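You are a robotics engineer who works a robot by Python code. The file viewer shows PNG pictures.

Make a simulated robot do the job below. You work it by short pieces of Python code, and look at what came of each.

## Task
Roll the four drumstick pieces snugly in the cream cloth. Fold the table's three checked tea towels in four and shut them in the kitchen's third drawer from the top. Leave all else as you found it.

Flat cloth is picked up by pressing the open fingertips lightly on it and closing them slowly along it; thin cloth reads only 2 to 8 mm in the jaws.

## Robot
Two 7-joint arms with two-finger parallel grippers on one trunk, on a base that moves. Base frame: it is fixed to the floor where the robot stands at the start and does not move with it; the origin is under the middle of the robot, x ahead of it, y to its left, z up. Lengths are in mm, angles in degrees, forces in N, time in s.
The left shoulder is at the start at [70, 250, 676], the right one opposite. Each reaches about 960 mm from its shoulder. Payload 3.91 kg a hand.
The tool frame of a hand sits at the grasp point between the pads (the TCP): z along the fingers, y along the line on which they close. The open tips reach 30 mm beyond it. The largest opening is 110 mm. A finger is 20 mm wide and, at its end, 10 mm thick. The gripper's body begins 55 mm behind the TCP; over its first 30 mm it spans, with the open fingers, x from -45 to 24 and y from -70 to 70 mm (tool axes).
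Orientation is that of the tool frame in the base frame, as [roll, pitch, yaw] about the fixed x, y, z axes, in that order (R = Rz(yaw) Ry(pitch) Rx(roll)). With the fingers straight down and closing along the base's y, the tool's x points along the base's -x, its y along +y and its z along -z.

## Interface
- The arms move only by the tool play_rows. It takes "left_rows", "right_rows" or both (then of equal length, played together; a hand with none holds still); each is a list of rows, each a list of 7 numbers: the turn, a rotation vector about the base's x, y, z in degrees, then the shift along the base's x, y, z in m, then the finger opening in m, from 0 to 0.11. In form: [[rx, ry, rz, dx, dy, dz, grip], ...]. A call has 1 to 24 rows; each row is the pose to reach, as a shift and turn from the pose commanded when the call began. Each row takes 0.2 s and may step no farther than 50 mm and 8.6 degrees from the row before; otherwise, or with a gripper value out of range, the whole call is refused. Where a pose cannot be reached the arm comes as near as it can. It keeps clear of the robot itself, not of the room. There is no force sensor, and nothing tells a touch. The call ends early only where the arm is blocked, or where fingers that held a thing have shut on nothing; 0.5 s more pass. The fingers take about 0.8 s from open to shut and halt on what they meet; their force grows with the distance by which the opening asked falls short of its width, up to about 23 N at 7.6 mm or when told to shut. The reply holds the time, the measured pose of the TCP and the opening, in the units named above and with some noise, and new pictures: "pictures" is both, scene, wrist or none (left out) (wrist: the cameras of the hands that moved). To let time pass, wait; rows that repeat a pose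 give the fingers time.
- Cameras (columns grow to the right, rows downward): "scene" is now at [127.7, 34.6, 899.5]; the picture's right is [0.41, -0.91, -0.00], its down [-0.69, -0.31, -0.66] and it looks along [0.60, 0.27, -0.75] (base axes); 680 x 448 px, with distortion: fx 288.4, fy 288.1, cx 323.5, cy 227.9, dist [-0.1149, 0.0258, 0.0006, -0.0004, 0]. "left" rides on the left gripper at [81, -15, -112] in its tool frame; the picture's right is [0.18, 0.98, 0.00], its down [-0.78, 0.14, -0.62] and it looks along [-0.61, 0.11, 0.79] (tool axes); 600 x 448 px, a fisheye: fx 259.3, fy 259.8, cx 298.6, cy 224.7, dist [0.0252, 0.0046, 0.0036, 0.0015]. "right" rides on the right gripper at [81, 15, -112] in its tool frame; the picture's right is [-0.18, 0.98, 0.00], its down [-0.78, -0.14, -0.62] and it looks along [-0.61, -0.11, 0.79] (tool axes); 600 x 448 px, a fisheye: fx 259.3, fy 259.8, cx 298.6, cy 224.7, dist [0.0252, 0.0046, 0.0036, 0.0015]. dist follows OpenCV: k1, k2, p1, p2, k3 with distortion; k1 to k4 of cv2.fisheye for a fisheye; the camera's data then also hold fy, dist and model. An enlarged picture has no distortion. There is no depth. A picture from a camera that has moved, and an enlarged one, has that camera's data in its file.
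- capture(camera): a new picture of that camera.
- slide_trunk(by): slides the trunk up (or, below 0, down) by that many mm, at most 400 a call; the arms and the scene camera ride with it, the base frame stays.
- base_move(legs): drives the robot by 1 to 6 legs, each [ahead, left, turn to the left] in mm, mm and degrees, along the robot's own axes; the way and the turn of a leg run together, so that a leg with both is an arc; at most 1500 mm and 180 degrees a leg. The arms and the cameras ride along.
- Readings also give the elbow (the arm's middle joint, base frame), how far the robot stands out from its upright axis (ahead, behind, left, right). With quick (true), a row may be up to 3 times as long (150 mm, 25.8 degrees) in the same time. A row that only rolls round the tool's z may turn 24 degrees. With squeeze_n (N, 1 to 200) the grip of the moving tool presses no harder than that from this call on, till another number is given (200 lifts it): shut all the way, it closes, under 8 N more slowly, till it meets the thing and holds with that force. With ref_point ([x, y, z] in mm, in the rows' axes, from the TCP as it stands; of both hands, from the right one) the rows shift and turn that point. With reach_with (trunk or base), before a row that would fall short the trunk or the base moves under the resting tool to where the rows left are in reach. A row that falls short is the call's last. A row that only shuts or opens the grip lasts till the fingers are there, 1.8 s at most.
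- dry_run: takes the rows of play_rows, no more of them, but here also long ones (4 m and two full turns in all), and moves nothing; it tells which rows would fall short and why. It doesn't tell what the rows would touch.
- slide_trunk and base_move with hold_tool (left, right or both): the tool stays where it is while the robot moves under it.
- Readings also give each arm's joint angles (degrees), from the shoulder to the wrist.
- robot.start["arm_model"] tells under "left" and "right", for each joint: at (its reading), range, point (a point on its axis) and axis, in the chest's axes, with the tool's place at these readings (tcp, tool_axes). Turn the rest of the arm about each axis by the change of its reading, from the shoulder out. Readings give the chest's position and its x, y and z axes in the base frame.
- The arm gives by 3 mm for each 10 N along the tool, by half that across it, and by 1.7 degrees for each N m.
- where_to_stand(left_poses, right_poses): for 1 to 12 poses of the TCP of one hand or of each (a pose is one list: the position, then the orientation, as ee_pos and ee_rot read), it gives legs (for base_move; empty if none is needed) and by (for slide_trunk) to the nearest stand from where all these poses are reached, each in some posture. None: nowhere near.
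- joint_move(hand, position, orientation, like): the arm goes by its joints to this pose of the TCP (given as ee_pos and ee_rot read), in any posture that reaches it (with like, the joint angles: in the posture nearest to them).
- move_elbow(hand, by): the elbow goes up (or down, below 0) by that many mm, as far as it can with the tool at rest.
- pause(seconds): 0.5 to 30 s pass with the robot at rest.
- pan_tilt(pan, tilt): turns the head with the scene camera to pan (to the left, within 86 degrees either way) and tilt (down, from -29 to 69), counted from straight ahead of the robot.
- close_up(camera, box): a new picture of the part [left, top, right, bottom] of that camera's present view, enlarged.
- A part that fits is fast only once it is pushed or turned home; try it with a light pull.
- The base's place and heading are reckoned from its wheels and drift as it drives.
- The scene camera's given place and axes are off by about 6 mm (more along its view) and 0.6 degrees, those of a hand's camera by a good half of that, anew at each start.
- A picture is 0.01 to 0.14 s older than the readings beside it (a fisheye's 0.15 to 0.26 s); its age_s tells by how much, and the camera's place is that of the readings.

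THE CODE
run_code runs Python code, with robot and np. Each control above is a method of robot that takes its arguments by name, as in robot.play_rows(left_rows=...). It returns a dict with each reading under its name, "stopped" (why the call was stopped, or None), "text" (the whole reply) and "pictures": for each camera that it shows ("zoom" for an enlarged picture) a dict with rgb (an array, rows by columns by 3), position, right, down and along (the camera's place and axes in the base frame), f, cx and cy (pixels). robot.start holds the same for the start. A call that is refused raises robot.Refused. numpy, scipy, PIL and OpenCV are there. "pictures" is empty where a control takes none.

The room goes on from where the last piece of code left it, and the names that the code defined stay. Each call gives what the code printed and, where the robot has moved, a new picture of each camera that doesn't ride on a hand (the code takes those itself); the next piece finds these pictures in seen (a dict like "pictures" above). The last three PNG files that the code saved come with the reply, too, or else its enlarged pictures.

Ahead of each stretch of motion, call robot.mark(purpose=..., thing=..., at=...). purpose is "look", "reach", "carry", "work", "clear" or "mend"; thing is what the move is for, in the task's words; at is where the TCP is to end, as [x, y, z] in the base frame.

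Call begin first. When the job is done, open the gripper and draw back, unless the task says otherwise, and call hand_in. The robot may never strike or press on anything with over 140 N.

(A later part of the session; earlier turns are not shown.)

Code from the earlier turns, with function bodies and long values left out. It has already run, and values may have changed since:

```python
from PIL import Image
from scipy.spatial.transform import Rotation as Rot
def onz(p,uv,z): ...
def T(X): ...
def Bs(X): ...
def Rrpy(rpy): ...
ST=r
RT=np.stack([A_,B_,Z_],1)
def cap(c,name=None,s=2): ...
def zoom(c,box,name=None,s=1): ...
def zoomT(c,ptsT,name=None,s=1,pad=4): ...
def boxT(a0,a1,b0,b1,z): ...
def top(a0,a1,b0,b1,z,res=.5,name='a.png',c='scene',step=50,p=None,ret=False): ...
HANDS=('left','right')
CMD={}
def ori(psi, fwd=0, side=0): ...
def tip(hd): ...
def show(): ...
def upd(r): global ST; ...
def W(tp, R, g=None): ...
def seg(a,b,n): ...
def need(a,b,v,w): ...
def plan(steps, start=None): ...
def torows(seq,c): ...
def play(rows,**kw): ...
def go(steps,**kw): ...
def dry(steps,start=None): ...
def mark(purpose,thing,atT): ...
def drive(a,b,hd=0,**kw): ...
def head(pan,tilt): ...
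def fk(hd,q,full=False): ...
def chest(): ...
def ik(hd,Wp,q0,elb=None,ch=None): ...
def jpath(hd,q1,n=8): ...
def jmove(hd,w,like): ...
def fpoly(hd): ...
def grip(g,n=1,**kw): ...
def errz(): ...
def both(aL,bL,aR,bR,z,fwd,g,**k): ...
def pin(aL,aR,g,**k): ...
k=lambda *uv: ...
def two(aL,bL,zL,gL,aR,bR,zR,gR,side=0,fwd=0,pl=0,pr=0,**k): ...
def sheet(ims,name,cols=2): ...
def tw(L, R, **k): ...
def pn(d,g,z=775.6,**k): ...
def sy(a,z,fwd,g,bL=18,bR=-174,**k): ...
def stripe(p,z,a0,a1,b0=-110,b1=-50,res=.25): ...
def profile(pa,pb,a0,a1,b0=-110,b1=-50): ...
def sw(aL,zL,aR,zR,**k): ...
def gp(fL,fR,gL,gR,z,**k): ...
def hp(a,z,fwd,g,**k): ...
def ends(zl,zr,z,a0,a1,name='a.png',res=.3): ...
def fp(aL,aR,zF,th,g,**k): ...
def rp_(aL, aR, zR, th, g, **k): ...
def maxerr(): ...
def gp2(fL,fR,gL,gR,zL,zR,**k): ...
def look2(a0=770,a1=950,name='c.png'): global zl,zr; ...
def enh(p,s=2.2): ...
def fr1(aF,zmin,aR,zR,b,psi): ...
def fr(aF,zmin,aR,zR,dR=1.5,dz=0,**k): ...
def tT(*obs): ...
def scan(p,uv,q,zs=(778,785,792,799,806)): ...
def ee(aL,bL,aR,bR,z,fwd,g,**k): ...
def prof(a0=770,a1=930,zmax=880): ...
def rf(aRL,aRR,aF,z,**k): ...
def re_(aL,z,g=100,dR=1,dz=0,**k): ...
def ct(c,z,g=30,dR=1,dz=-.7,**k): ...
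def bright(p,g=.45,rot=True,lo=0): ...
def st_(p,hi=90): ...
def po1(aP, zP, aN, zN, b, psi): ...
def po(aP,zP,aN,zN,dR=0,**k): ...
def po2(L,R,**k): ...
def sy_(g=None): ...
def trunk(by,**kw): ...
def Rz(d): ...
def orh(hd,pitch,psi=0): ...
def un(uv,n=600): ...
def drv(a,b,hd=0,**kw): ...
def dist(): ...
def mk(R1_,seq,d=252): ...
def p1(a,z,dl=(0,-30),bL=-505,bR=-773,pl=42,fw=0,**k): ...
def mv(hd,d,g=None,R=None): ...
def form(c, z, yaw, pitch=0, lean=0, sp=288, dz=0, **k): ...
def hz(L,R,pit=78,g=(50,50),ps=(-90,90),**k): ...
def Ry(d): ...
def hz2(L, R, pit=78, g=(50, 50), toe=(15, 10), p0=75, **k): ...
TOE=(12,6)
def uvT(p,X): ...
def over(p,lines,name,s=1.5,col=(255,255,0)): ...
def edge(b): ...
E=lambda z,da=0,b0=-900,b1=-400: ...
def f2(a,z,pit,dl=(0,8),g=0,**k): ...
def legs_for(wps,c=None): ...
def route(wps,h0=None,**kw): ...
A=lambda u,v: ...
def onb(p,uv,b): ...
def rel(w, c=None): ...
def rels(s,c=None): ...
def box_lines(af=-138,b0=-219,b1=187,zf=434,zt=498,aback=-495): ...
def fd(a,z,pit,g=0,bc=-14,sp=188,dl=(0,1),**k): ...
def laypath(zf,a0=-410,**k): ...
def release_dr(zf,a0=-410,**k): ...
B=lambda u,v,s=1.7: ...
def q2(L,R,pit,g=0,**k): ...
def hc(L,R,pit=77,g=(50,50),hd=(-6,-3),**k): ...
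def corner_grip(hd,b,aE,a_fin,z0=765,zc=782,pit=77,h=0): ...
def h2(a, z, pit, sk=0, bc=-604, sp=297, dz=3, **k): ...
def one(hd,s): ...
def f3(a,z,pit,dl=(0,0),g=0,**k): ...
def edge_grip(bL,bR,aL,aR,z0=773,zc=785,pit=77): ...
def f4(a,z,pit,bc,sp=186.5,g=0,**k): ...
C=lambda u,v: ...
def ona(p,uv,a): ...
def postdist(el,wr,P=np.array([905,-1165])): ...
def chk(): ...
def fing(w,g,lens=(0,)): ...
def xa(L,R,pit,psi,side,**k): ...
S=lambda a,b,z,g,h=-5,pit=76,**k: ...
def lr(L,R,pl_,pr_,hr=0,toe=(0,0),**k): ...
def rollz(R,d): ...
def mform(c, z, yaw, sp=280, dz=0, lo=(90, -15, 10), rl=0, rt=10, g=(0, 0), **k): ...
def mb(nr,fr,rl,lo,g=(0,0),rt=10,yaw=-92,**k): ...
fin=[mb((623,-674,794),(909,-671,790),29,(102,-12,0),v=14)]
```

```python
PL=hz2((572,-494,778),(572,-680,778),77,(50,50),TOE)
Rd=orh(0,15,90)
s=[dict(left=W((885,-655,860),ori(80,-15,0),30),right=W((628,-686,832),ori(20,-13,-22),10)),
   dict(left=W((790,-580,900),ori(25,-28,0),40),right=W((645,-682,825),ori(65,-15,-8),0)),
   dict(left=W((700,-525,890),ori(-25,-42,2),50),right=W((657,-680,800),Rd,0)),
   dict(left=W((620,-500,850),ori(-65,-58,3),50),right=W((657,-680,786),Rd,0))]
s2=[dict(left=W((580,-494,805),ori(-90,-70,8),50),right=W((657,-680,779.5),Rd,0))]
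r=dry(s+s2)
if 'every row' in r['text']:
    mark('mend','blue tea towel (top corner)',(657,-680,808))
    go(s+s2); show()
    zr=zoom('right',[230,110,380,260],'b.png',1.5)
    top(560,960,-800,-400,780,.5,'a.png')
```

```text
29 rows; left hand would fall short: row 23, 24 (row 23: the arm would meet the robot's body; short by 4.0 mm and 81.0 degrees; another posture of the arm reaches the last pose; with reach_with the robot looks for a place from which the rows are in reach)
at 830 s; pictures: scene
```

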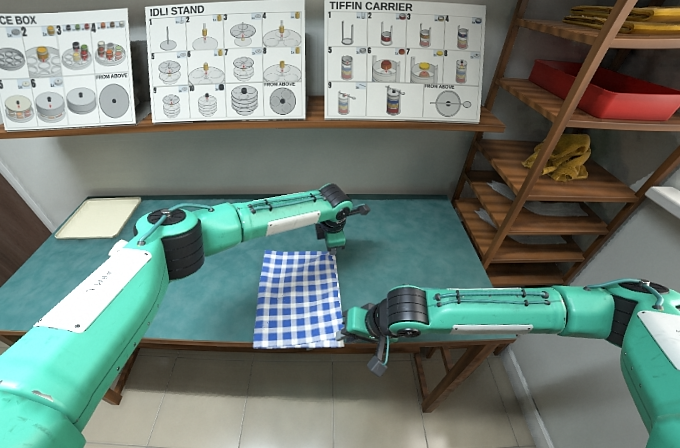

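```python
rows=plan(s+s2); ql=ST['left_joint angles']
for i,w in enumerate(rows['left']):
    ql,e1,el=ik('left',w,ql)
    if i%2==0 or i>22: print(i,ql.round(),round(e1,1),el.round())
ql,e1,el=ik('left',PL['left'],ql); print(ql.round(),e1,el.round())
print(ST['right_joint angles'])
qr=ST['right_joint angles']
for w in rows['right'][::3]+[W((600,-680,820),orh(3,45,90)),PL['right']]:
    qr,e1,el=ik('right',w,qr); print(qr.round(),round(e1,1),el.round())
```

```text
0 [ 76.   5. -97.  59.  71. -69. 154.] 0.0 [ 632. -384. 1135.]
2 [ 79.   8. -98.  66.  71. -69. 148.] 0.0 [ 634. -362. 1152.]
4 [  81.   12. -100.   74.   69.  -70.  142.] 0.0 [ 633. -336. 1168.]
6 [  84.   16. -104.   84.   65.  -69.  135.] 0.0 [ 630. -308. 1185.]
8 [  86.   20. -107.   93.   61.  -69.  128.] 0.0 [ 625. -281. 1203.]
10 [  89.   24. -110.  102.   57.  -68.  121.] 0.0 [ 617. -256. 1221.]
12 [  92.   26. -115.  109.   51.  -68.  115.] 0.0 [ 610. -239. 1236.]
14 [  94.   28. -120.  116.   43.  -69.  109.] 0.0 [ 606. -231. 1247.]
16 [  96.   28. -126.  122.   35.  -70.  103.] 0.0 [ 602. -224. 1258.]
18 [  98.   29. -132.  128.   25.  -71.   97.] 0.0 [ 598. -218. 1267.]
20 [  96.   25. -139.  131.   16.  -79.   94.] 0.0 [ 610. -241. 1258.]
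22 [  94.   20. -146.  133.    8.  -88.   90.] 0.0 [ 622. -271. 1243.]
23 [  90.   22. -146.  134.    2.  -93.   82.] 0.0 [ 618. -260. 1214.]
24 [  85.   24. -146.  134.   -5.  -96.   74.] 0.0 [ 610. -247. 1185.]
25 [  80.   25. -146.  133.  -12. -100.   66.] 0.0 [ 601. -239. 1153.]
26 [  75.   27. -146.  131.  -19. -102.   57.] 0.0 [ 589. -230. 1125.]
27 [  71.   28. -146.  129.  -26. -103.   49.] 0.0 [ 576. -221. 1100.]
28 [  67.   30. -146.  127.  -34. -104.   42.] 0.0 [ 561. -212. 1078.]
[  60.   30. -146.  119.  -45. -103.   38.] 7.012068743057186e-05 [ 539. -207. 1044.]
[59.9, 42.3, -94.2, 121.5, 48.4, -51.9, 91.0]
[ 62.  41. -96. 121.  49. -53.  86.] 0.0 [  522. -1147.  1083.]
[  69.   38. -101.  121.   50.  -57.   70.] 0.0 [  550. -1129.  1109.]
[  74.   34. -105.  119.   52.  -60.   57.] 0.0 [  574. -1105.  1130.]
[  78.   29. -110.  118.   53.  -63.   44.] 0.0 [  594. -1078.  1151.]
[  81.   25. -114.  116.   53.  -65.   33.] 0.0 [  609. -1053.  1168.]
[  83.   22. -116.  113.   55.  -66.   24.] 0.0 [  619. -1031.  1176.]
[  84.   18. -119.  111.   56.  -67.   15.] 0.0 [  627. -1008.  1183.]
[  84.   18. -120.  110.   56.  -66.   15.] 0.0 [  627. -1007.  1178.]
[  83.   18. -120.  109.   55.  -66.   15.] 0.0 [  627. -1005.  1174.]
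[  83.   18. -120.  109.   55.  -65.   15.] 0.0 [  626. -1004.  1171.]
[  77.   13. -128.  126.   16.  -94.   39.] 0.0 [ 625. -972. 1131.]
[  56.   11. -137.  112.  -29. -114.   35.] 0.0 [ 564. -960.  997.]
at 830 s; pictures: none, as the robot has not moved
```

```python
def dryw(steps):
    used=[hd for hd in HANDS if any(hd in s for s in steps)]; cur=dict(CMD); rows={h:[] for h in used}
    for s_ in steps:
        for h in used: cur[h]=s_.get(h,cur[h]); rows[h].append(cur[h])
    r=robot.dry_run(**{h+'_rows':torows(rows[h],CMD[h]) for h in used}); print(len(steps),r['text'][:600]); return r
BL,BR=-494,-679
rest=[PL,hz2((622,BL,783),(622,BR,783),77,0,TOE),f3(626,838,56),f3(630,935,30),f3(608,1035,10),f3(593,1092,6),f3(602,1057,6),f3(685,1051,10),f3(794,931,24),f3(688,854,50),f3(615,794,63),f3(580,775,77,g=50)]
for via in ([W((885,-655,860),ori(80,-15,0),30),W((790,-600,900),ori(25,-28,0),40),W((720,-560,880),ori(-30,-42,2),50),W((660,-540,850),ori(-70,-58,3),50),W((600,-510,820),ori(-90,-70,8),50)],
            [W((885,-655,860),ori(80,-15,0),30),W((800,-580,880),ori(20,-15,10),40),W((700,-510,870),ori(-40,-18,20),50),W((620,-490,850),ori(-80,-35,20),50),W((580,-490,810),ori(-90,-58,15),50)],
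            [W((885,-655,860),ori(80,-15,0),30),W((820,-580,870),ori(20,-35,10),40),W((760,-510,860),ori(-40,-55,15),50),W((690,-490,850),ori(-80,-70,15),50),W((600,-490,835),ori(-90,-72,12),50)]):
    st=[dict(left=v,right=W((657,-680-60,830),Rd,0)) for v in via]
    dryw(st+rest)
```

```text
17 left hand would fall short: row 5, 6, 7, 8, 9, 10, 11, 12, 13, 14, 15, 16, 17 (row 5: the arm would meet the robot's body; short by 17.0 mm and 72.0 degrees; another posture of the arm reaches the last pose; with reach_with the robot looks for a place from which the rows are in reach)
17 left hand would fall short: row 4, 5, 6, 7, 8, 9, 10, 11, 12, 13, 14, 15, 16, 17 (row 4: the arm would meet the robot's body; short by 30.0 mm and 101.0 degrees; another posture of the arm reaches the last pose; with reach_with the robot looks for a place from which the rows are in reach)
17 left hand would fall short: row 4, 5, 6, 7, 8, 9, 10, 11, 12, 13, 14, 15, 16, 17 (row 4: the arm would meet the robot's body; short by 19.0 mm and 78.0 degrees; another posture of the arm reaches the last pose; with reach_with the robot looks for a place from which the rows are in reach)
at 830 s; pictures: scene
```

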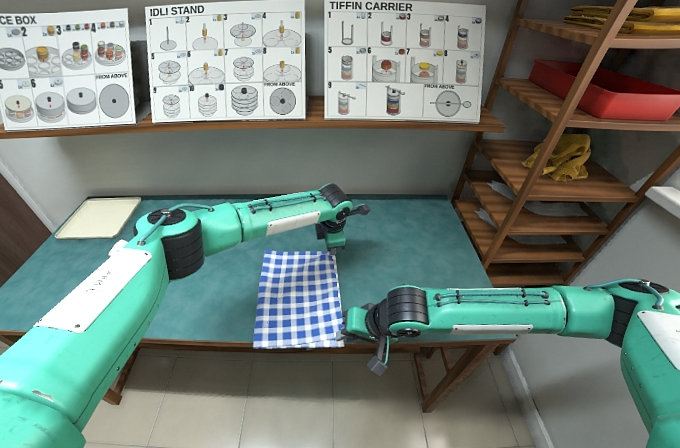

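```python
c,Rch=chest()
for nm,w in [('pre',PL['left']),('lift',f3(630,935,30)['left']),('top',f3(593,1092,6)['left'])]:
    print(nm)
    for seed in ([60,30,-140,120,-45,-100,38],[40,60,-110,120,-40,-70,0],[20,70,-80,120,-30,-60,0],[-10,60,-50,120,-20,-40,-30],[-30,30,-20,120,-10,-40,-60]):
        q,e,el=ik('left',w,seed); print('  ',q.round(),round(e,1),el.round())
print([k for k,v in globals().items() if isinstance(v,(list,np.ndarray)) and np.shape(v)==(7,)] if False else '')
for k,v in list(globals().items()):
    try:
        if isinstance(v,(list,np.ndarray,tuple)) and len(v)==7 and all(np.isscalar(x) for x in v): print(k,np.round(v))
    except Exception: pass
```

```text
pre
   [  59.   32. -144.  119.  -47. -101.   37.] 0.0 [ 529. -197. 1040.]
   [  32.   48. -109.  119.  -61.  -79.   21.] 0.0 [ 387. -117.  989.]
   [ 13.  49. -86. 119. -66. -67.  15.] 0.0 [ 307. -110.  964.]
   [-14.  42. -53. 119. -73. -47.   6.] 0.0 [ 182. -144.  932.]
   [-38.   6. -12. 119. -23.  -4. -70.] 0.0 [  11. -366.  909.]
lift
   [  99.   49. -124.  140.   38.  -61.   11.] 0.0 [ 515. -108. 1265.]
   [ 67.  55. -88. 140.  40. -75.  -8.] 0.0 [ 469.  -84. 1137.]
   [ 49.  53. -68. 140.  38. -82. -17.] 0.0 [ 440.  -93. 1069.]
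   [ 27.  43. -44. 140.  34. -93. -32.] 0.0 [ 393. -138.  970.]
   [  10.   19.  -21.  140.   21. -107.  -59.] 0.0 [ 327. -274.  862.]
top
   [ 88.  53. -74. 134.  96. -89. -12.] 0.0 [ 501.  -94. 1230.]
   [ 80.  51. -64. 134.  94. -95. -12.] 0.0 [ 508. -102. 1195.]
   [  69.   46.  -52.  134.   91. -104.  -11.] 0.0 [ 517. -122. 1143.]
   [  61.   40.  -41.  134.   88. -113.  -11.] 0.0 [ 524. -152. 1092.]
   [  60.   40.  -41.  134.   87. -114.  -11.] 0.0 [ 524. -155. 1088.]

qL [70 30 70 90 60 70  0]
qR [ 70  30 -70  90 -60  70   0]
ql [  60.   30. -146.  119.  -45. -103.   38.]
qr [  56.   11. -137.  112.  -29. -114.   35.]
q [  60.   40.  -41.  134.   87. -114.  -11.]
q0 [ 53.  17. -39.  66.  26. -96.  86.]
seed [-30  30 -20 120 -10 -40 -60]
at 830 s; pictures: none, as the robot has not moved
```

```python
s=[dict(left=W((895,-664,845),ori(92,-14,0),28),right=W((628,-686,830),ori(20,-13,-22),10)),
   dict(left=W((860,-635,885),ori(65,-20,0),40),right=W((645,-682,822),ori(65,-15,-8),0)),
   dict(left=W((830,-610,905),ori(48,-24,0),50),right=W((657,-680,798),Rd,0)),
   dict(left=W((820,-602,908),ori(42,-26,0),50),right=W((657,-680,779.5),Rd,0),v=8)]
r=dry(s)
if 'every row' in r['text']:
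    mark('mend','blue tea towel (top corner)',(657,-680,808))
    go(s); show()
    zr=zoom('right',[230,110,380,260],'b.png',1.5)
    zs=zoom('scene',[305,310,375,360],'a.png',1.5)
```

```text
17 rows; every row is in reach
left tip [ 821.4 -601.9  907.7] ori [ 41.9 -25.9  -0. ] open 50.7 err [ 1.4  0.1 -0.3] q [  89   22 -107   98   59  -69  127] elb [ 617. -263. 1217.]
right tip [ 657.1 -679.1  782.2] ori [ 89.9 -14.8   0.1] open 0.0 err [0.2 1.  2.7] q [  84   17 -121  109   55  -65   16] elb [  625. -1001.  1178.]
t 833.9 rob [ 166.6 -646.7    0.2] chest z 1230.9 stopped None
at 834 s; pictures: scene, b.png, a.png
```

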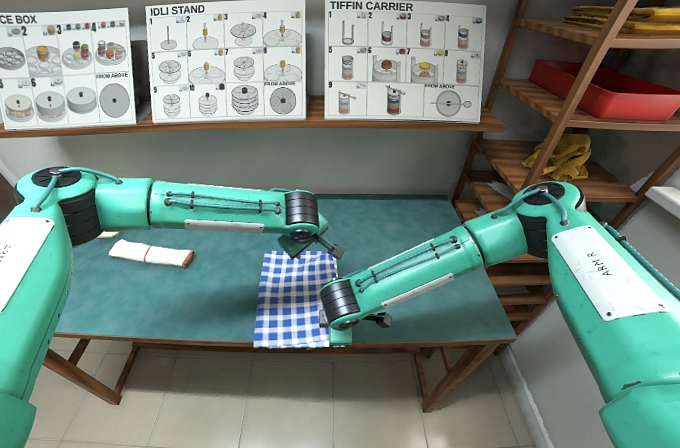

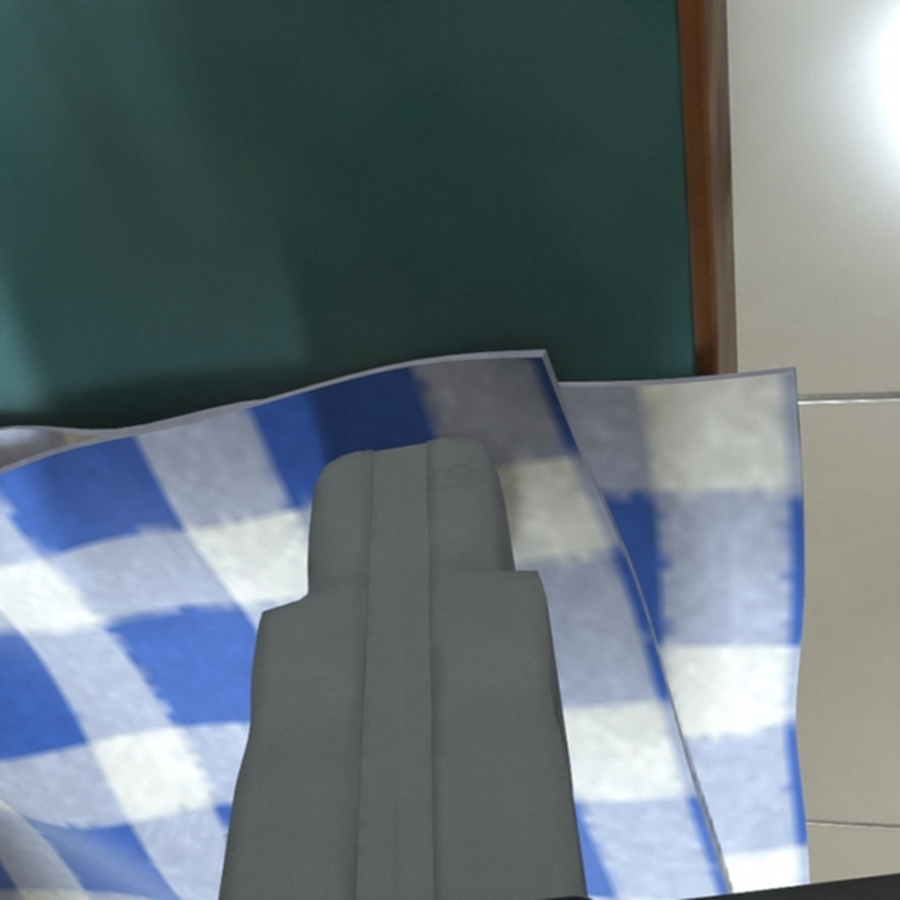

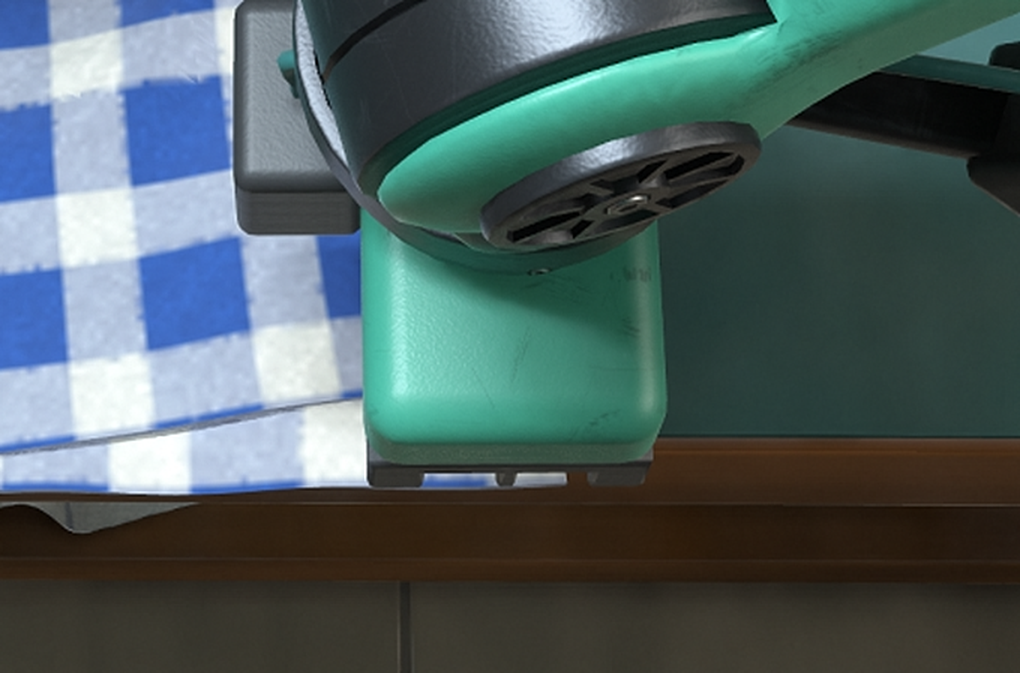

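```python
mark('mend','blue tea towel (top corner)',(634,-679,809))
go([dict(right=W((634,-679,780.5),Rd,0),v=7)]); show()
zr=zoom('right',[230,110,380,260],'b.png',1.5)
top(560,960,-800,-400,780,.5,'a.png')
```

```text
left tip [ 820.9 -601.6  908.1] ori [ 42.  -25.9   0. ] open 50.7 err [1.  0.5 0.1] q [  89   22 -107   98   59  -69  127] elb [ 617. -263. 1217.]
right tip [ 635.7 -678.3  782.7] ori [ 90.2 -14.8  -0.1] open 0.0 err [1.8 0.7 2.2] q [  83   17 -121  112   53  -67   19] elb [  624. -1001.  1174.]
t 835.1 rob [ 166.6 -646.7    0.2] chest z 1230.8 stopped None
at 835 s; pictures: scene, b.png, a.png
```

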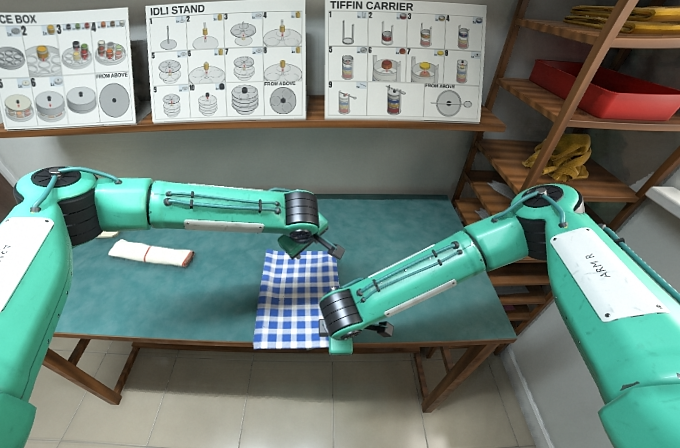

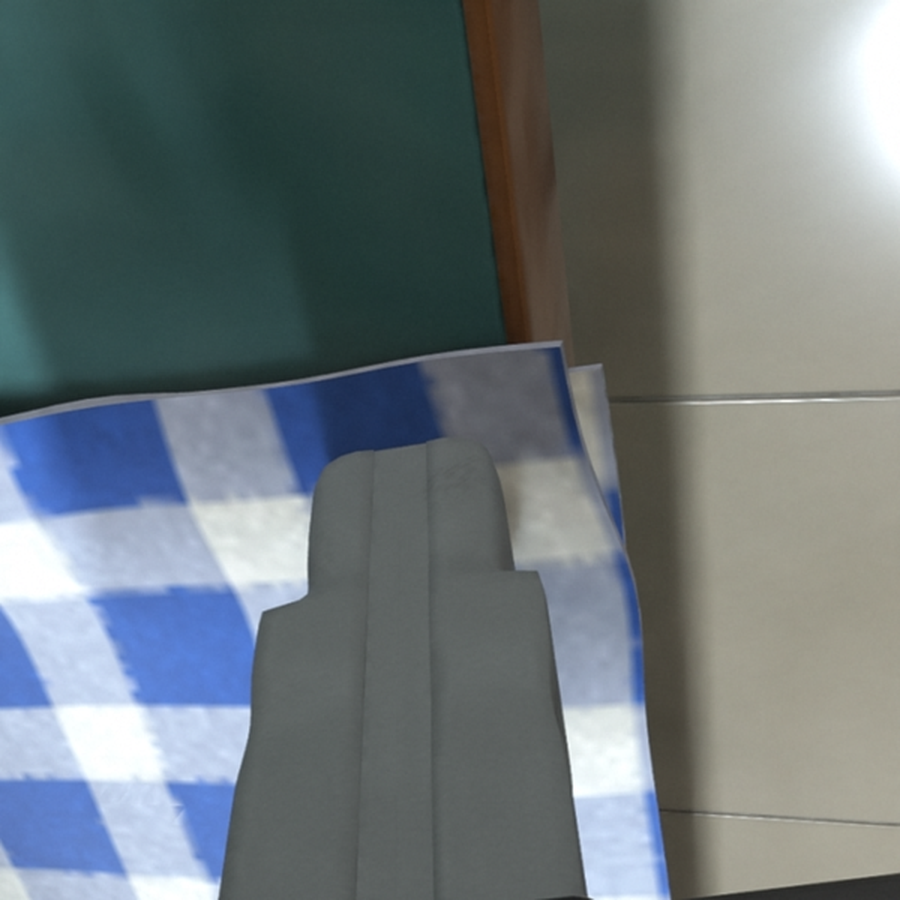

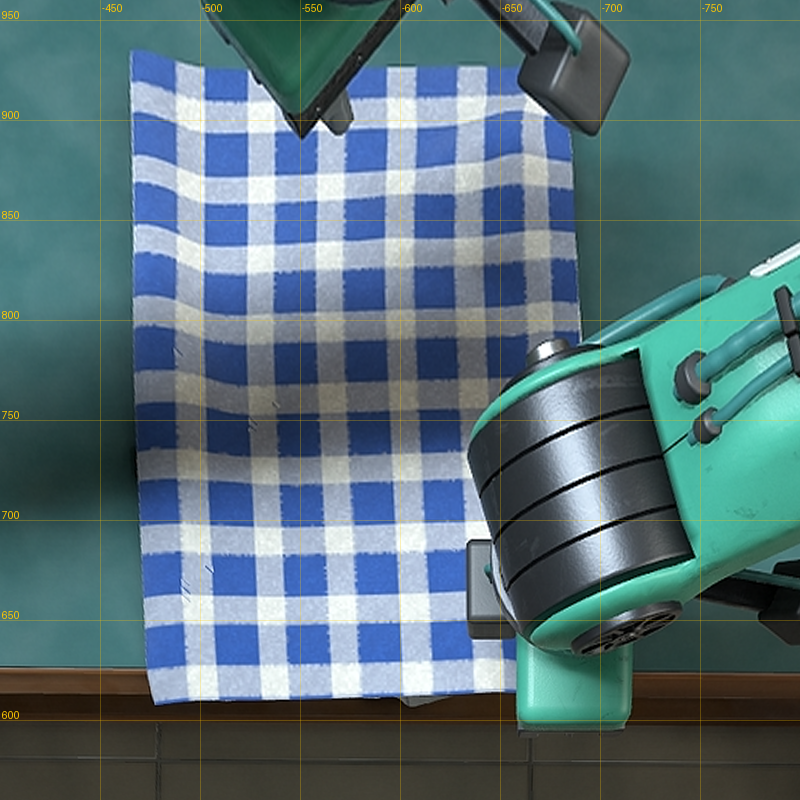

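```python
sR=[dict(right=W((630,-679,781),Rd,0),v=8),dict(right=W((622,-679,803),orh(0,19,90),10),v=14),dict(right=W((590,-680,815),orh(3,45,90),35)),dict(right=W((570,-680,795),orh(6,68,90),50)),one('right',PL)]
r=dry(sR)
r=dryw([one('right',x) for x in sR+rest[1:]])
qr=ST['right_joint angles']
for seed in ([56,11,-137,112,-29,-114,35],[32,48,-109,119,-61,-79,21],[13,49,-86,119,-66,-67,15]):
    q,e,el=ik('right',PL['right'],seed); print('  ',q.round(),round(e,1),el.round())
```

```text
12 rows; every row is in reach
16 every row is in reach
   [  56.   11. -137.  112.  -29. -114.   35.] 0.0 [ 564. -960.  997.]
   [  28.   27. -103.  112.  -55.  -91.    9.] 0.0 [  410. -1061.   904.]
   [ 11.  28. -85. 112. -64. -78.   1.] 0.0 [  318. -1067.   875.]
at 835 s; pictures: scene
```

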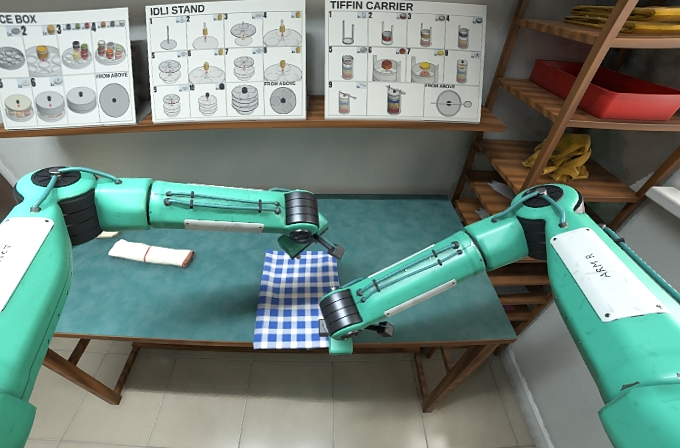

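```python
c,Rch=chest()
tgt=hz2((562,-494,800),(572,-680,778),72,(50,50),TOE)['left']
q1,e,el=ik('left',tgt,[36,50,-108,122,-55,-75,20]); print(q1.round(),e,el.round())
q0=np.array(ST['left_joint angles'])
for t in np.linspace(0,1,11):
    p_,R_,pts,_=fk('left',q0+(q1-q0)*t,True); P=Rch@p_+c; R_=Rch@R_
    print(round(t,1),(P+30*R_[:,2]).round(),'cam',(P+R_@[81,-15,-112]).round(),'wr',(Rch@pts[5]+c).round(),'el',(Rch@pts[3]+c).round())
```

```text
[  34.   50. -109.  126.  -55.  -79.   16.] 2.8551209500531708e-05 [ 389. -106. 1001.]
0.0 [ 819. -602.  910.] cam [ 712. -668. 1016.] wr [ 723. -603. 1108.] el [ 620. -264. 1217.]
0.1 [ 812. -579.  873.] cam [ 684. -633.  961.] wr [ 701. -585. 1063.] el [ 610. -246. 1181.]
0.2 [ 799. -560.  840.] cam [ 656. -596.  913.] wr [ 673. -568. 1021.] el [ 596. -228. 1148.]
0.3 [ 781. -543.  813.] cam [ 628. -559.  871.] wr [ 642. -551.  984.] el [ 578. -211. 1117.]
0.4 [ 759. -530.  792.] cam [ 601. -522.  838.] wr [ 607. -535.  951.] el [ 557. -195. 1089.]
0.5 [ 733. -519.  777.] cam [ 576. -489.  814.] wr [ 568. -519.  923.] el [ 533. -178. 1065.]
0.6 [ 703. -511.  768.] cam [ 550. -459.  799.] wr [ 528. -504.  901.] el [ 507. -163. 1044.]
0.7 [ 670. -505.  766.] cam [ 525. -434.  794.] wr [ 485. -489.  884.] el [ 479. -148. 1027.]
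0.8 [ 636. -501.  771.] cam [ 499. -413.  797.] wr [ 442. -476.  873.] el [ 449. -133. 1014.]
0.9 [ 599. -497.  782.] cam [ 472. -397.  809.] wr [ 399. -462.  868.] el [ 419. -119. 1005.]
1.0 [ 562. -494.  800.] cam [ 442. -385.  829.] wr [ 357. -450.  868.] el [ 389. -106. 1001.]
at 835 s; pictures: none, as the robot has not moved
```

```python
for (a_,z_,pit,elb) in [(580,880,58,1060),(590,890,55,1080),(585,870,55,1070)]:
    tgt=hz2((a_,-500,z_),(572,-680,778),pit,(50,50),TOE)['left']
    q1,e,el=ik('left',tgt,[50,55,-105,135,-30,-70,15],elb=elb); print(q1.round(),round(e,2),el.round())
    zs_=[]
    for t in np.linspace(0,1,11):
        p_,R_,pts,_=fk('left',q0+(q1-q0)*t,True); P=Rch@p_+c; R_=Rch@R_
        zs_.append((P+30*R_[:,2]).round().astype(int).tolist())
    print(zs_)
```

```text
[  84.   33. -146.  142.  -17.  -93.   39.] 0.8 [ 580. -189. 1178.]
[[819, -602, 910], [804, -580, 890], [786, -560, 875], [767, -543, 863], [746, -530, 855], [723, -519, 851], [697, -512, 849], [670, -506, 851], [641, -503, 857], [611, -501, 867], [580, -500, 880]]
[  89.   33. -146.  143.  -11.  -89.   40.] 2.07 [ 584. -190. 1208.]
[[819, -602, 910], [804, -582, 894], [788, -563, 882], [770, -547, 872], [750, -534, 866], [728, -524, 862], [704, -515, 861], [678, -509, 863], [650, -505, 868], [621, -502, 877], [592, -501, 889]]
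[  85.   33. -146.  141.  -14.  -89.   40.] 0.8 [ 581. -189. 1187.]
[[819, -602, 910], [804, -581, 891], [788, -562, 876], [769, -545, 864], [749, -532, 856], [726, -521, 850], [701, -513, 847], [674, -507, 848], [645, -504, 852], [616, -501, 859], [585, -500, 870]]
at 835 s; pictures: none, as the robot has not moved
```

```python
for (a_,z_,pit) in [(600,850,74),(590,860,76),(610,865,74)]:
    tgt=hz2((a_,-497,z_),(572,-680,778),pit,(50,50),TOE)['left']
    q1,e,el=ik('left',tgt,[40,52,-108,130,-45,-70,15]); print(q1.round(),round(e,2),el.round())
    zs_=[]
    for t in np.linspace(0,1,11):
        p_,R_,pts,_=fk('left',q0+(q1-q0)*t,True); P=Rch@p_+c; R_=Rch@R_
        zs_.append((P+30*R_[:,2]).round().astype(int).tolist())
    print(zs_)
```

```text
[  39.   51. -106.  131.  -49.  -78.   12.] 0.0 [ 407. -100. 1022.]
[[819, -602, 910], [811, -582, 879], [799, -564, 853], [784, -549, 833], [765, -537, 818], [743, -527, 808], [718, -519, 805], [690, -513, 807], [661, -507, 815], [631, -502, 830], [600, -497, 850]]
[  38.   51. -107.  132.  -52.  -80.   12.] 0.0 [ 403.  -99. 1020.]
[[819, -602, 910], [811, -581, 879], [798, -563, 852], [782, -548, 832], [762, -536, 817], [738, -527, 808], [712, -519, 806], [684, -513, 810], [653, -508, 821], [622, -502, 837], [590, -497, 860]]
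[  41.   52. -105.  132.  -47.  -78.   11.] 0.0 [ 412.  -97. 1029.]
[[819, -602, 910], [811, -582, 881], [799, -565, 857], [784, -551, 839], [766, -539, 825], [745, -529, 817], [721, -521, 815], [695, -515, 819], [668, -508, 829], [639, -503, 844], [610, -497, 865]]
at 835 s; pictures: none, as the robot has not moved
```

```python
GP=np.array([[x,y,z] for x in(-10,10) for y in(-35,35) for z in(30,)]+[[x,y,z] for x in(-45,24) for y in(-70,70) for z in(-55,-85)]+[[100,-35,-112],[100,5,-112]])
def jclear(hd,q0,q1):
    out=[]
    for t in np.linspace(0,1,21):
        p_,R_=fk(hd,q0+(q1-q0)*t); P=Rch@p_+c; R_=Rch@R_; G=P+GP@R_.T; G=G[G[:,0]>595]
        out.append(G[:,2].min() if len(G) else 999)
    return np.round(min(out))
for st_ in [W((780,-575,930),ori(15,-32,0),50),W((740,-550,925),ori(-10,-40,2),50),W((700,-525,910),ori(-28,-46,2),50)]:
    qs,e,el=ik('left',st_,q0)
    for (a_,z_,pit) in [(590,850,74),(600,870,74)]:
        tgt=hz2((a_,-497,z_),(572,-680,778),pit,(50,50),TOE)['left']
        q1,e,el=ik('left',tgt,[40,52,-108,130,-45,-70,15]); print(qs.round(),q1.round(),jclear('left',qs,q1))
```

```text
[  95.   27. -114.  111.   52.  -69.  112.] [  38.   51. -107.  131.  -51.  -79.   12.] 795.0
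[  95.   27. -114.  111.   52.  -69.  112.] [  41.   52. -106.  134.  -48.  -79.   10.] 811.0
[  99.   29. -124.  122.   37.  -68.  103.] [  38.   51. -107.  131.  -51.  -79.   12.] 809.0
[  99.   29. -124.  122.   37.  -68.  103.] [  41.   52. -106.  134.  -48.  -79.   10.] 826.0
[ 102.   26. -136.  130.   23.  -73.  100.] [  38.   51. -107.  131.  -51.  -79.   12.] 816.0
[ 102.   26. -136.  130.   23.  -73.  100.] [  41.   52. -106.  134.  -48.  -79.   10.] 833.0
at 835 s; pictures: none, as the robot has not moved
```

```python
sR=[dict(right=W((630,-679,781),Rd,0),v=8),
    dict(right=W((622,-679,803),orh(0,19,90),10),left=W((805,-592,912),ori(33,-28,0),50),v=14),
    dict(right=W((590,-680,818),orh(3,45,90),35),left=W((765,-565,922),ori(5,-35,1),50)),
    dict(right=W((570,-680,800),orh(8,68,90),50),left=W((740,-550,925),ori(-10,-40,2),50))]
r=dry(sR)
if 'every row' in r['text']:
    mark('reach','blue tea towel (second fold)',(545,-680,810))
    go(sR); show()
    tgt=hz2((600,-497,870),(572,-680,778),74,(50,50),TOE)['left']
    c,Rch=chest(); q1,e,el=ik('left',tgt,[40,52,-108,130,-45,-70,15]); print(q1.round(),jclear('left',np.array(ST['left_joint angles']),q1))
    top(560,960,-800,-400,780,.5,'a.png')
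```

```text
10 rows; every row is in reach
left tip [ 741.5 -551.7  924.5] ori [349.9 -40.    2.2] open 50.7 err [ 1.5 -1.6 -0.5] q [  98   29 -123  122   36  -69  102] elb [ 596. -218. 1272.]
right tip [ 570.3 -681.   799.3] ori [ 93.2 -67.4  -7.2] open 49.7 err [ 0.4 -0.9 -0.5] q [  67    6 -142  121  -12 -112   43] elb [ 603. -930. 1063.]
t 838.5 rob [ 166.5 -646.7    0.2] chest z 1231.3 stopped None
[  41.   52. -106.  134.  -48.  -79.   10.] 827.0
at 839 s; pictures: scene, a.png
```

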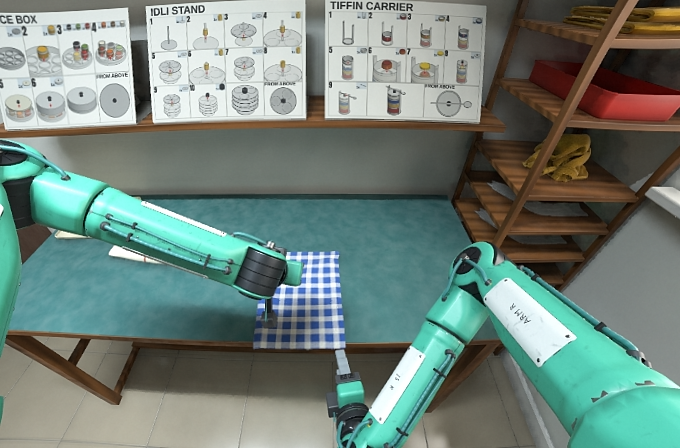

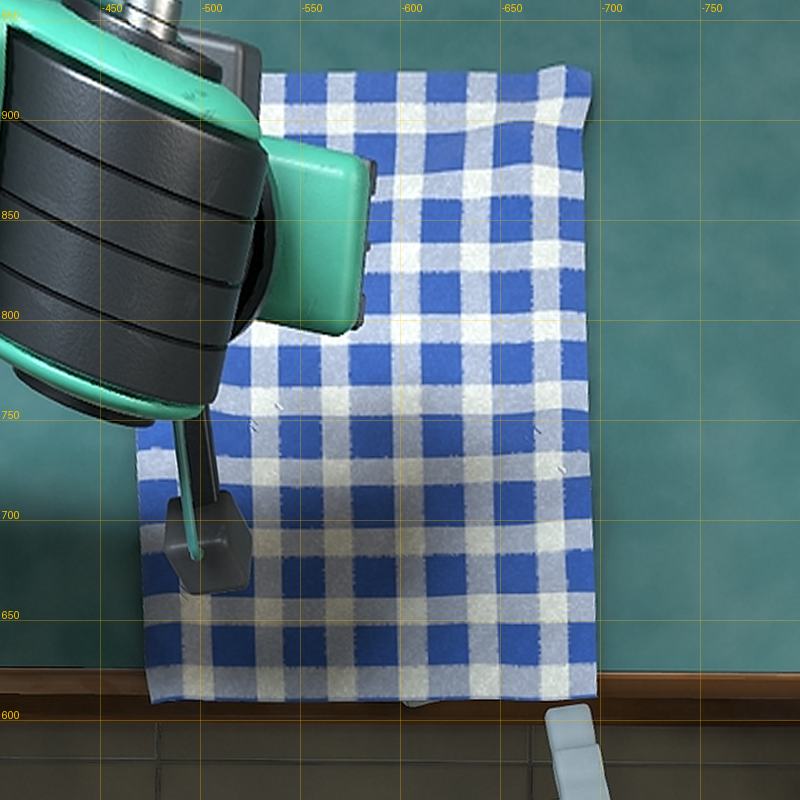

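```python
mark('reach','blue tea towel (second fold)',tgt[0])
eul=Rot.from_matrix(RT@tgt[1]).as_euler('xyz',degrees=True)
print(np.abs(Rrpy(eul)-RT@tgt[1]).max(), np.abs(T(Bs(tgt[0]))-tgt[0]).max())
r=upd(robot.joint_move(hand='left',position=Bs(tgt[0]).tolist(),orientation=eul.tolist(),like=q1.tolist())); sy_(); show()
pl=cap('left'); pr=cap('right')
Image.fromarray(np.hstack([pl['rgb'],pr['rgb']])).resize((1800,672),Image.BICUBIC).save('c.png')
top(560,960,-800,-400,780,.5,'a.png')
```

```text
3.3306690738754696e-16 1.1368683772161603e-13
left tip [ 600.  -496.9  870.4] ori [266.7 -73.8  11.6] open 50.7 err [0. 0. 0.] q [  37   52 -102  134  -48  -78    8] elb [ 394.  -94. 1022.]
right tip [ 570.4 -680.5  799.4] ori [ 93.2 -67.4  -7.2] open 49.7 err [0. 0. 0.] q [  67    6 -142  121  -12 -112   43] elb [ 603. -931. 1063.]
t 841.6 rob [ 166.6 -646.7    0.2] chest z 1231.0 stopped None
at 842 s; pictures: scene, c.png, a.png
```

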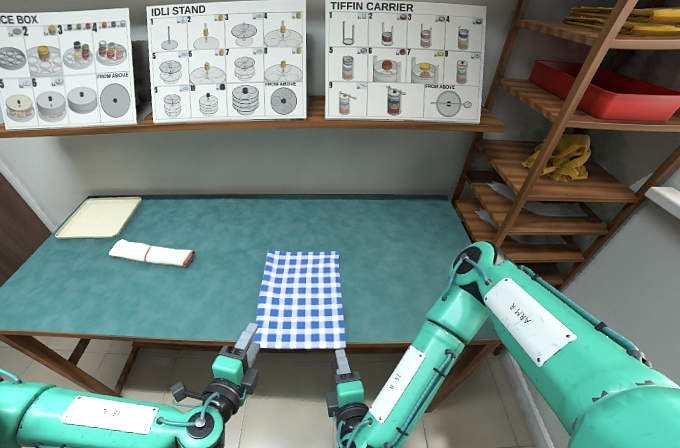

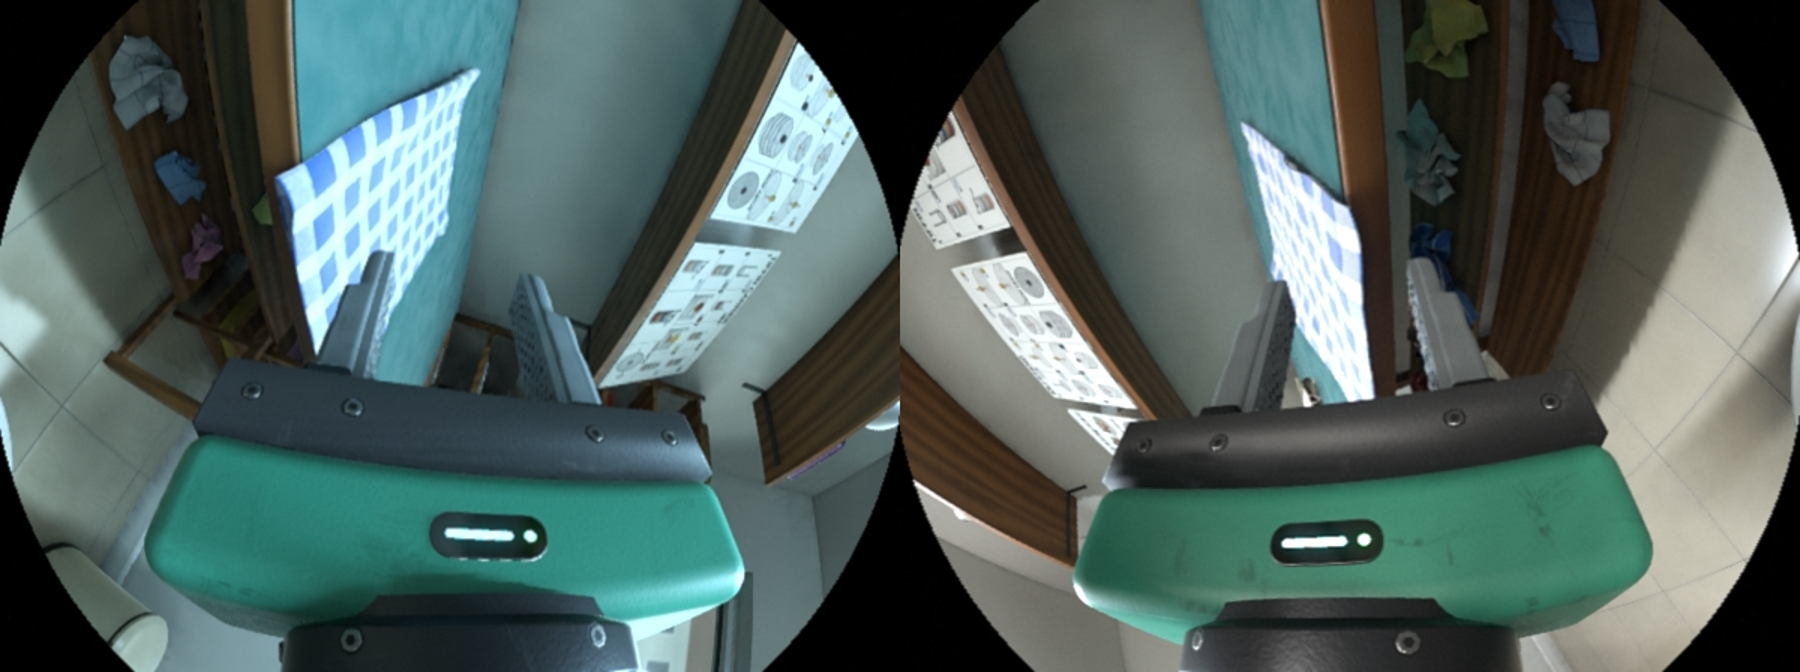

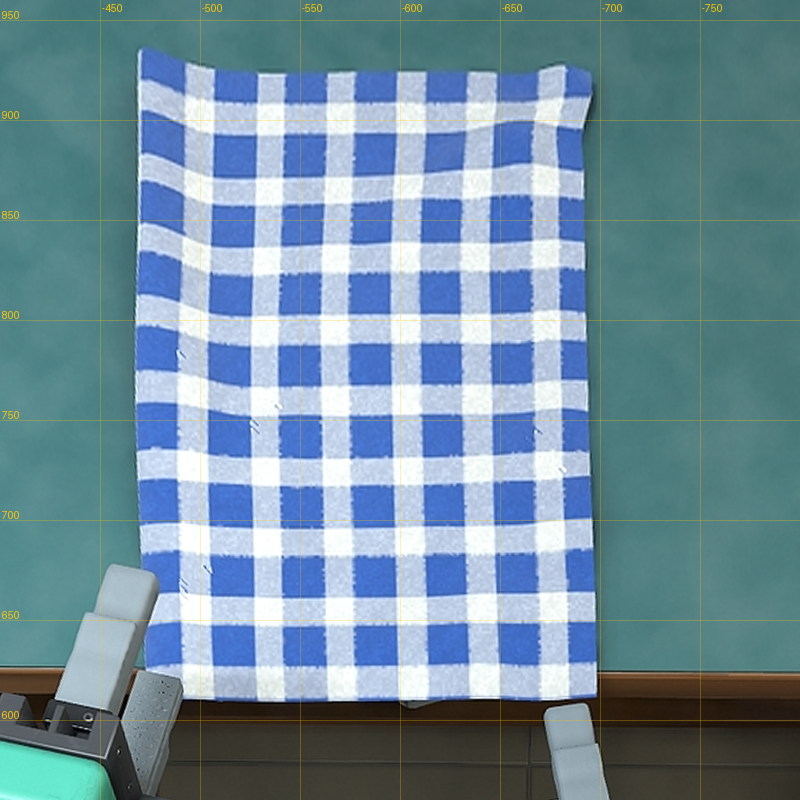

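```python
BL,BR=-492,-680
pre=[dict(left=hz2((582,BL,815),(0,0,0),76,50,TOE)['left'],right=hz2((0,0,0),(575,BR,786),74,50,TOE)['right']),hz2((596,BL,777),(596,BR,776),77,50,TOE,v=24)]
rest=[hz2((622,BL,783),(622,BR,783),77,0,TOE),f3(626,838,56),f3(630,935,30),f3(608,1035,10),f3(593,1092,6),f3(602,1057,6),f3(685,1051,10),f3(794,931,24),f3(688,854,50),f3(615,794,63),f3(580,775,77,g=50)]
r=dryw(pre+rest)
if 'every row' in r['text']:
    mark('reach','blue tea towel (second fold)',(592,BL,790))
    go(pre); show()
    zl=zoom('left',[200,70,380,250],'b.png',1.5); zr=zoom('right',[220,70,400,250],'c.png',1.5)
    top(570,670,-720,-450,778,.25,'a.png',step=20)
```

```text
13 every row is in reach
left tip [ 595.7 -492.3  776.9] ori [267.2 -76.8  11.6] open 50.7 err [-0.4 -0.3 -0.2] q [  31   48 -104  118  -60  -75   20] elb [ 382. -114.  988.]
right tip [ 596.2 -680.6  776.8] ori [ 91.7 -76.7  -5.8] open 49.7 err [ 0.2 -0.6  0.9] q [  61    9 -140  111  -23 -112   40] elb [ 581. -945. 1024.]
t 842.9 rob [ 166.6 -646.7    0.2] chest z 1230.8 stopped None
at 843 s; pictures: scene, b.png, c.png, a.png
```

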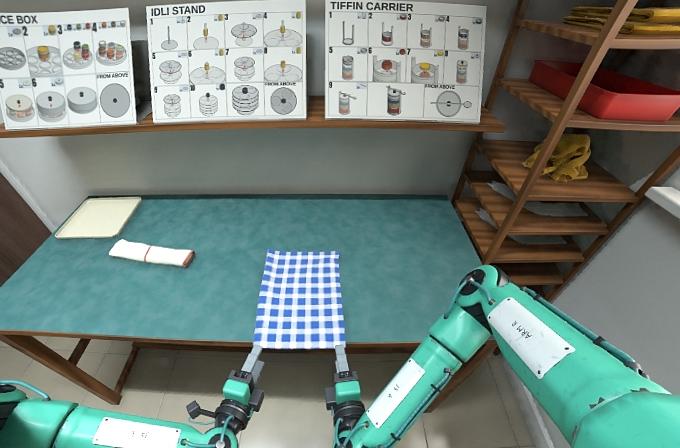

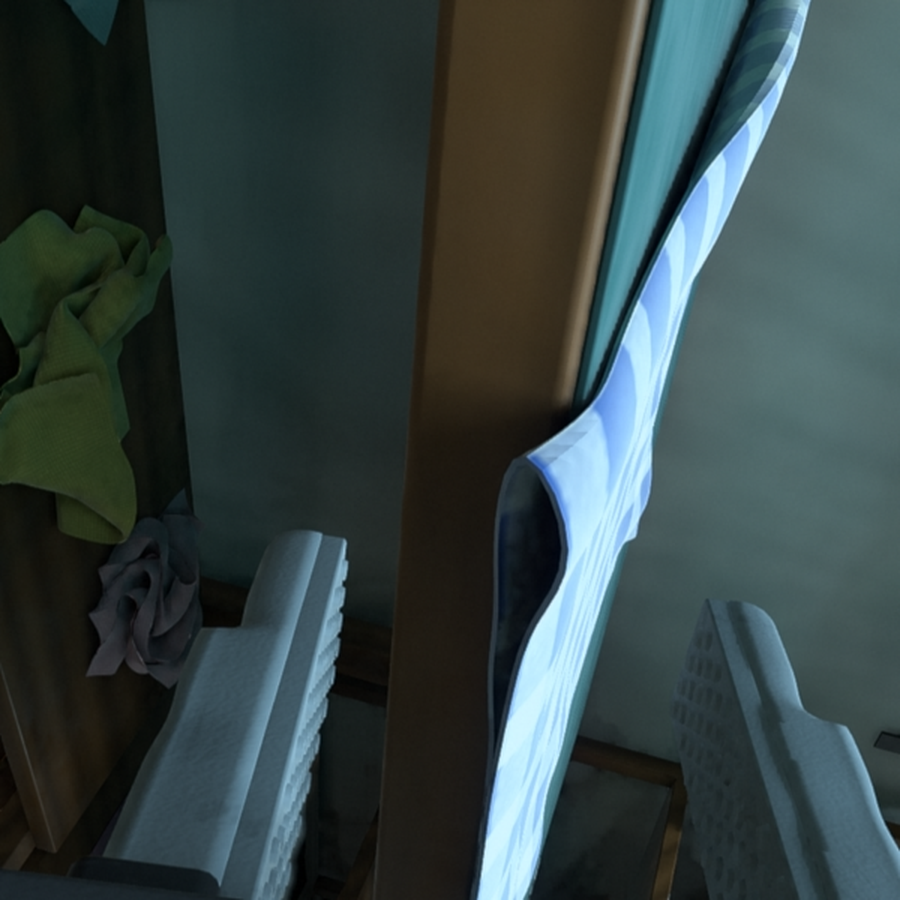

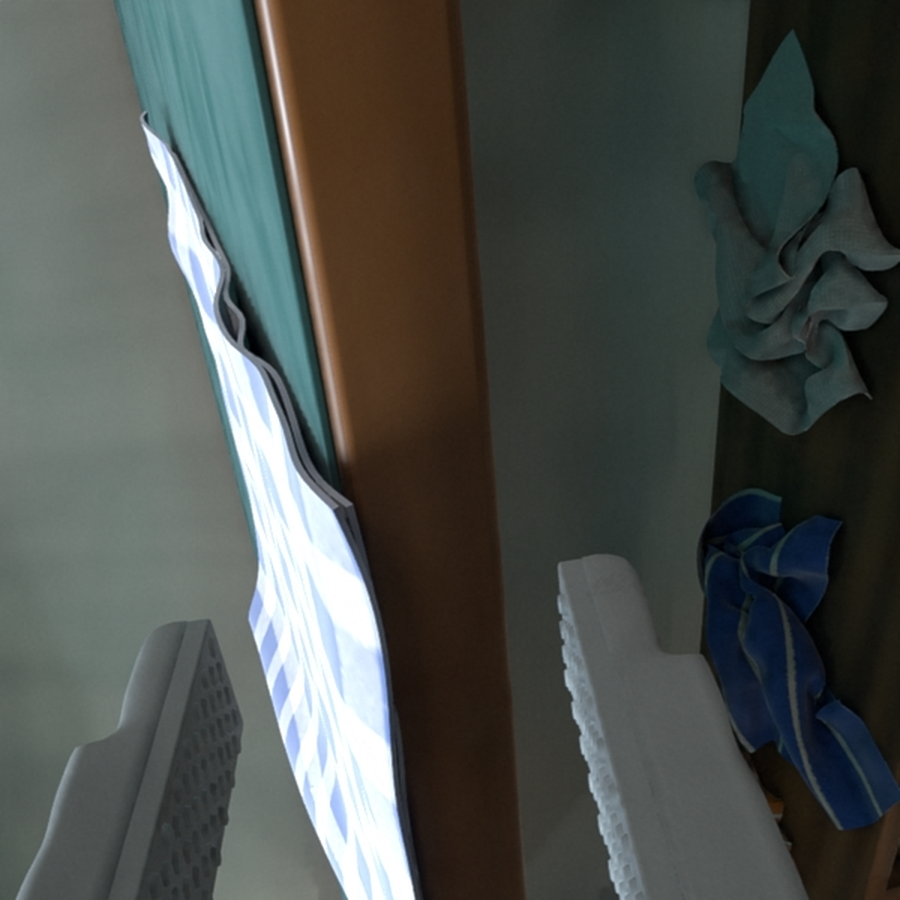

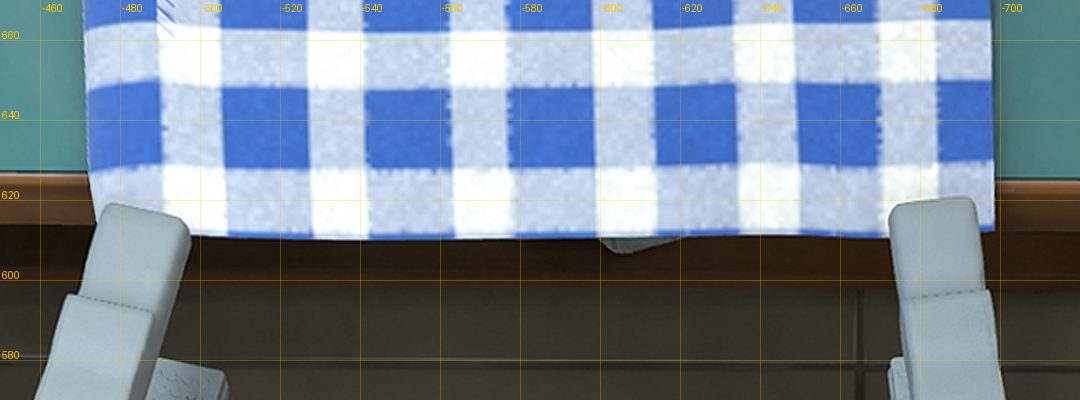

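```python
over(zl,[E(777,-5.5),E(753,-5.5)],'b.png',1.5); over(zr,[E(777,-5.5),E(753,-5.5)],'c.png',1.5)
zs=zoomT('scene',boxT(590,650,-720,-450,778))
# cloth corners by triangulation
for nm,p_,uv,bb in [('L',zl,A(527,455),-475),('R',zr,A(352,505),-698)]:
    print(nm,onb(p_,[uv],bb).round(1), onz(p_,[uv],777).round(1))
```

```text
L [[ 613.9 -475.   772.9]] [[-698.4  250.1  777. ]]
R [[ 608.4 -698.   777.2]] [[-797.6  471.   777. ]]
at 843 s; pictures: b.png, c.png
```

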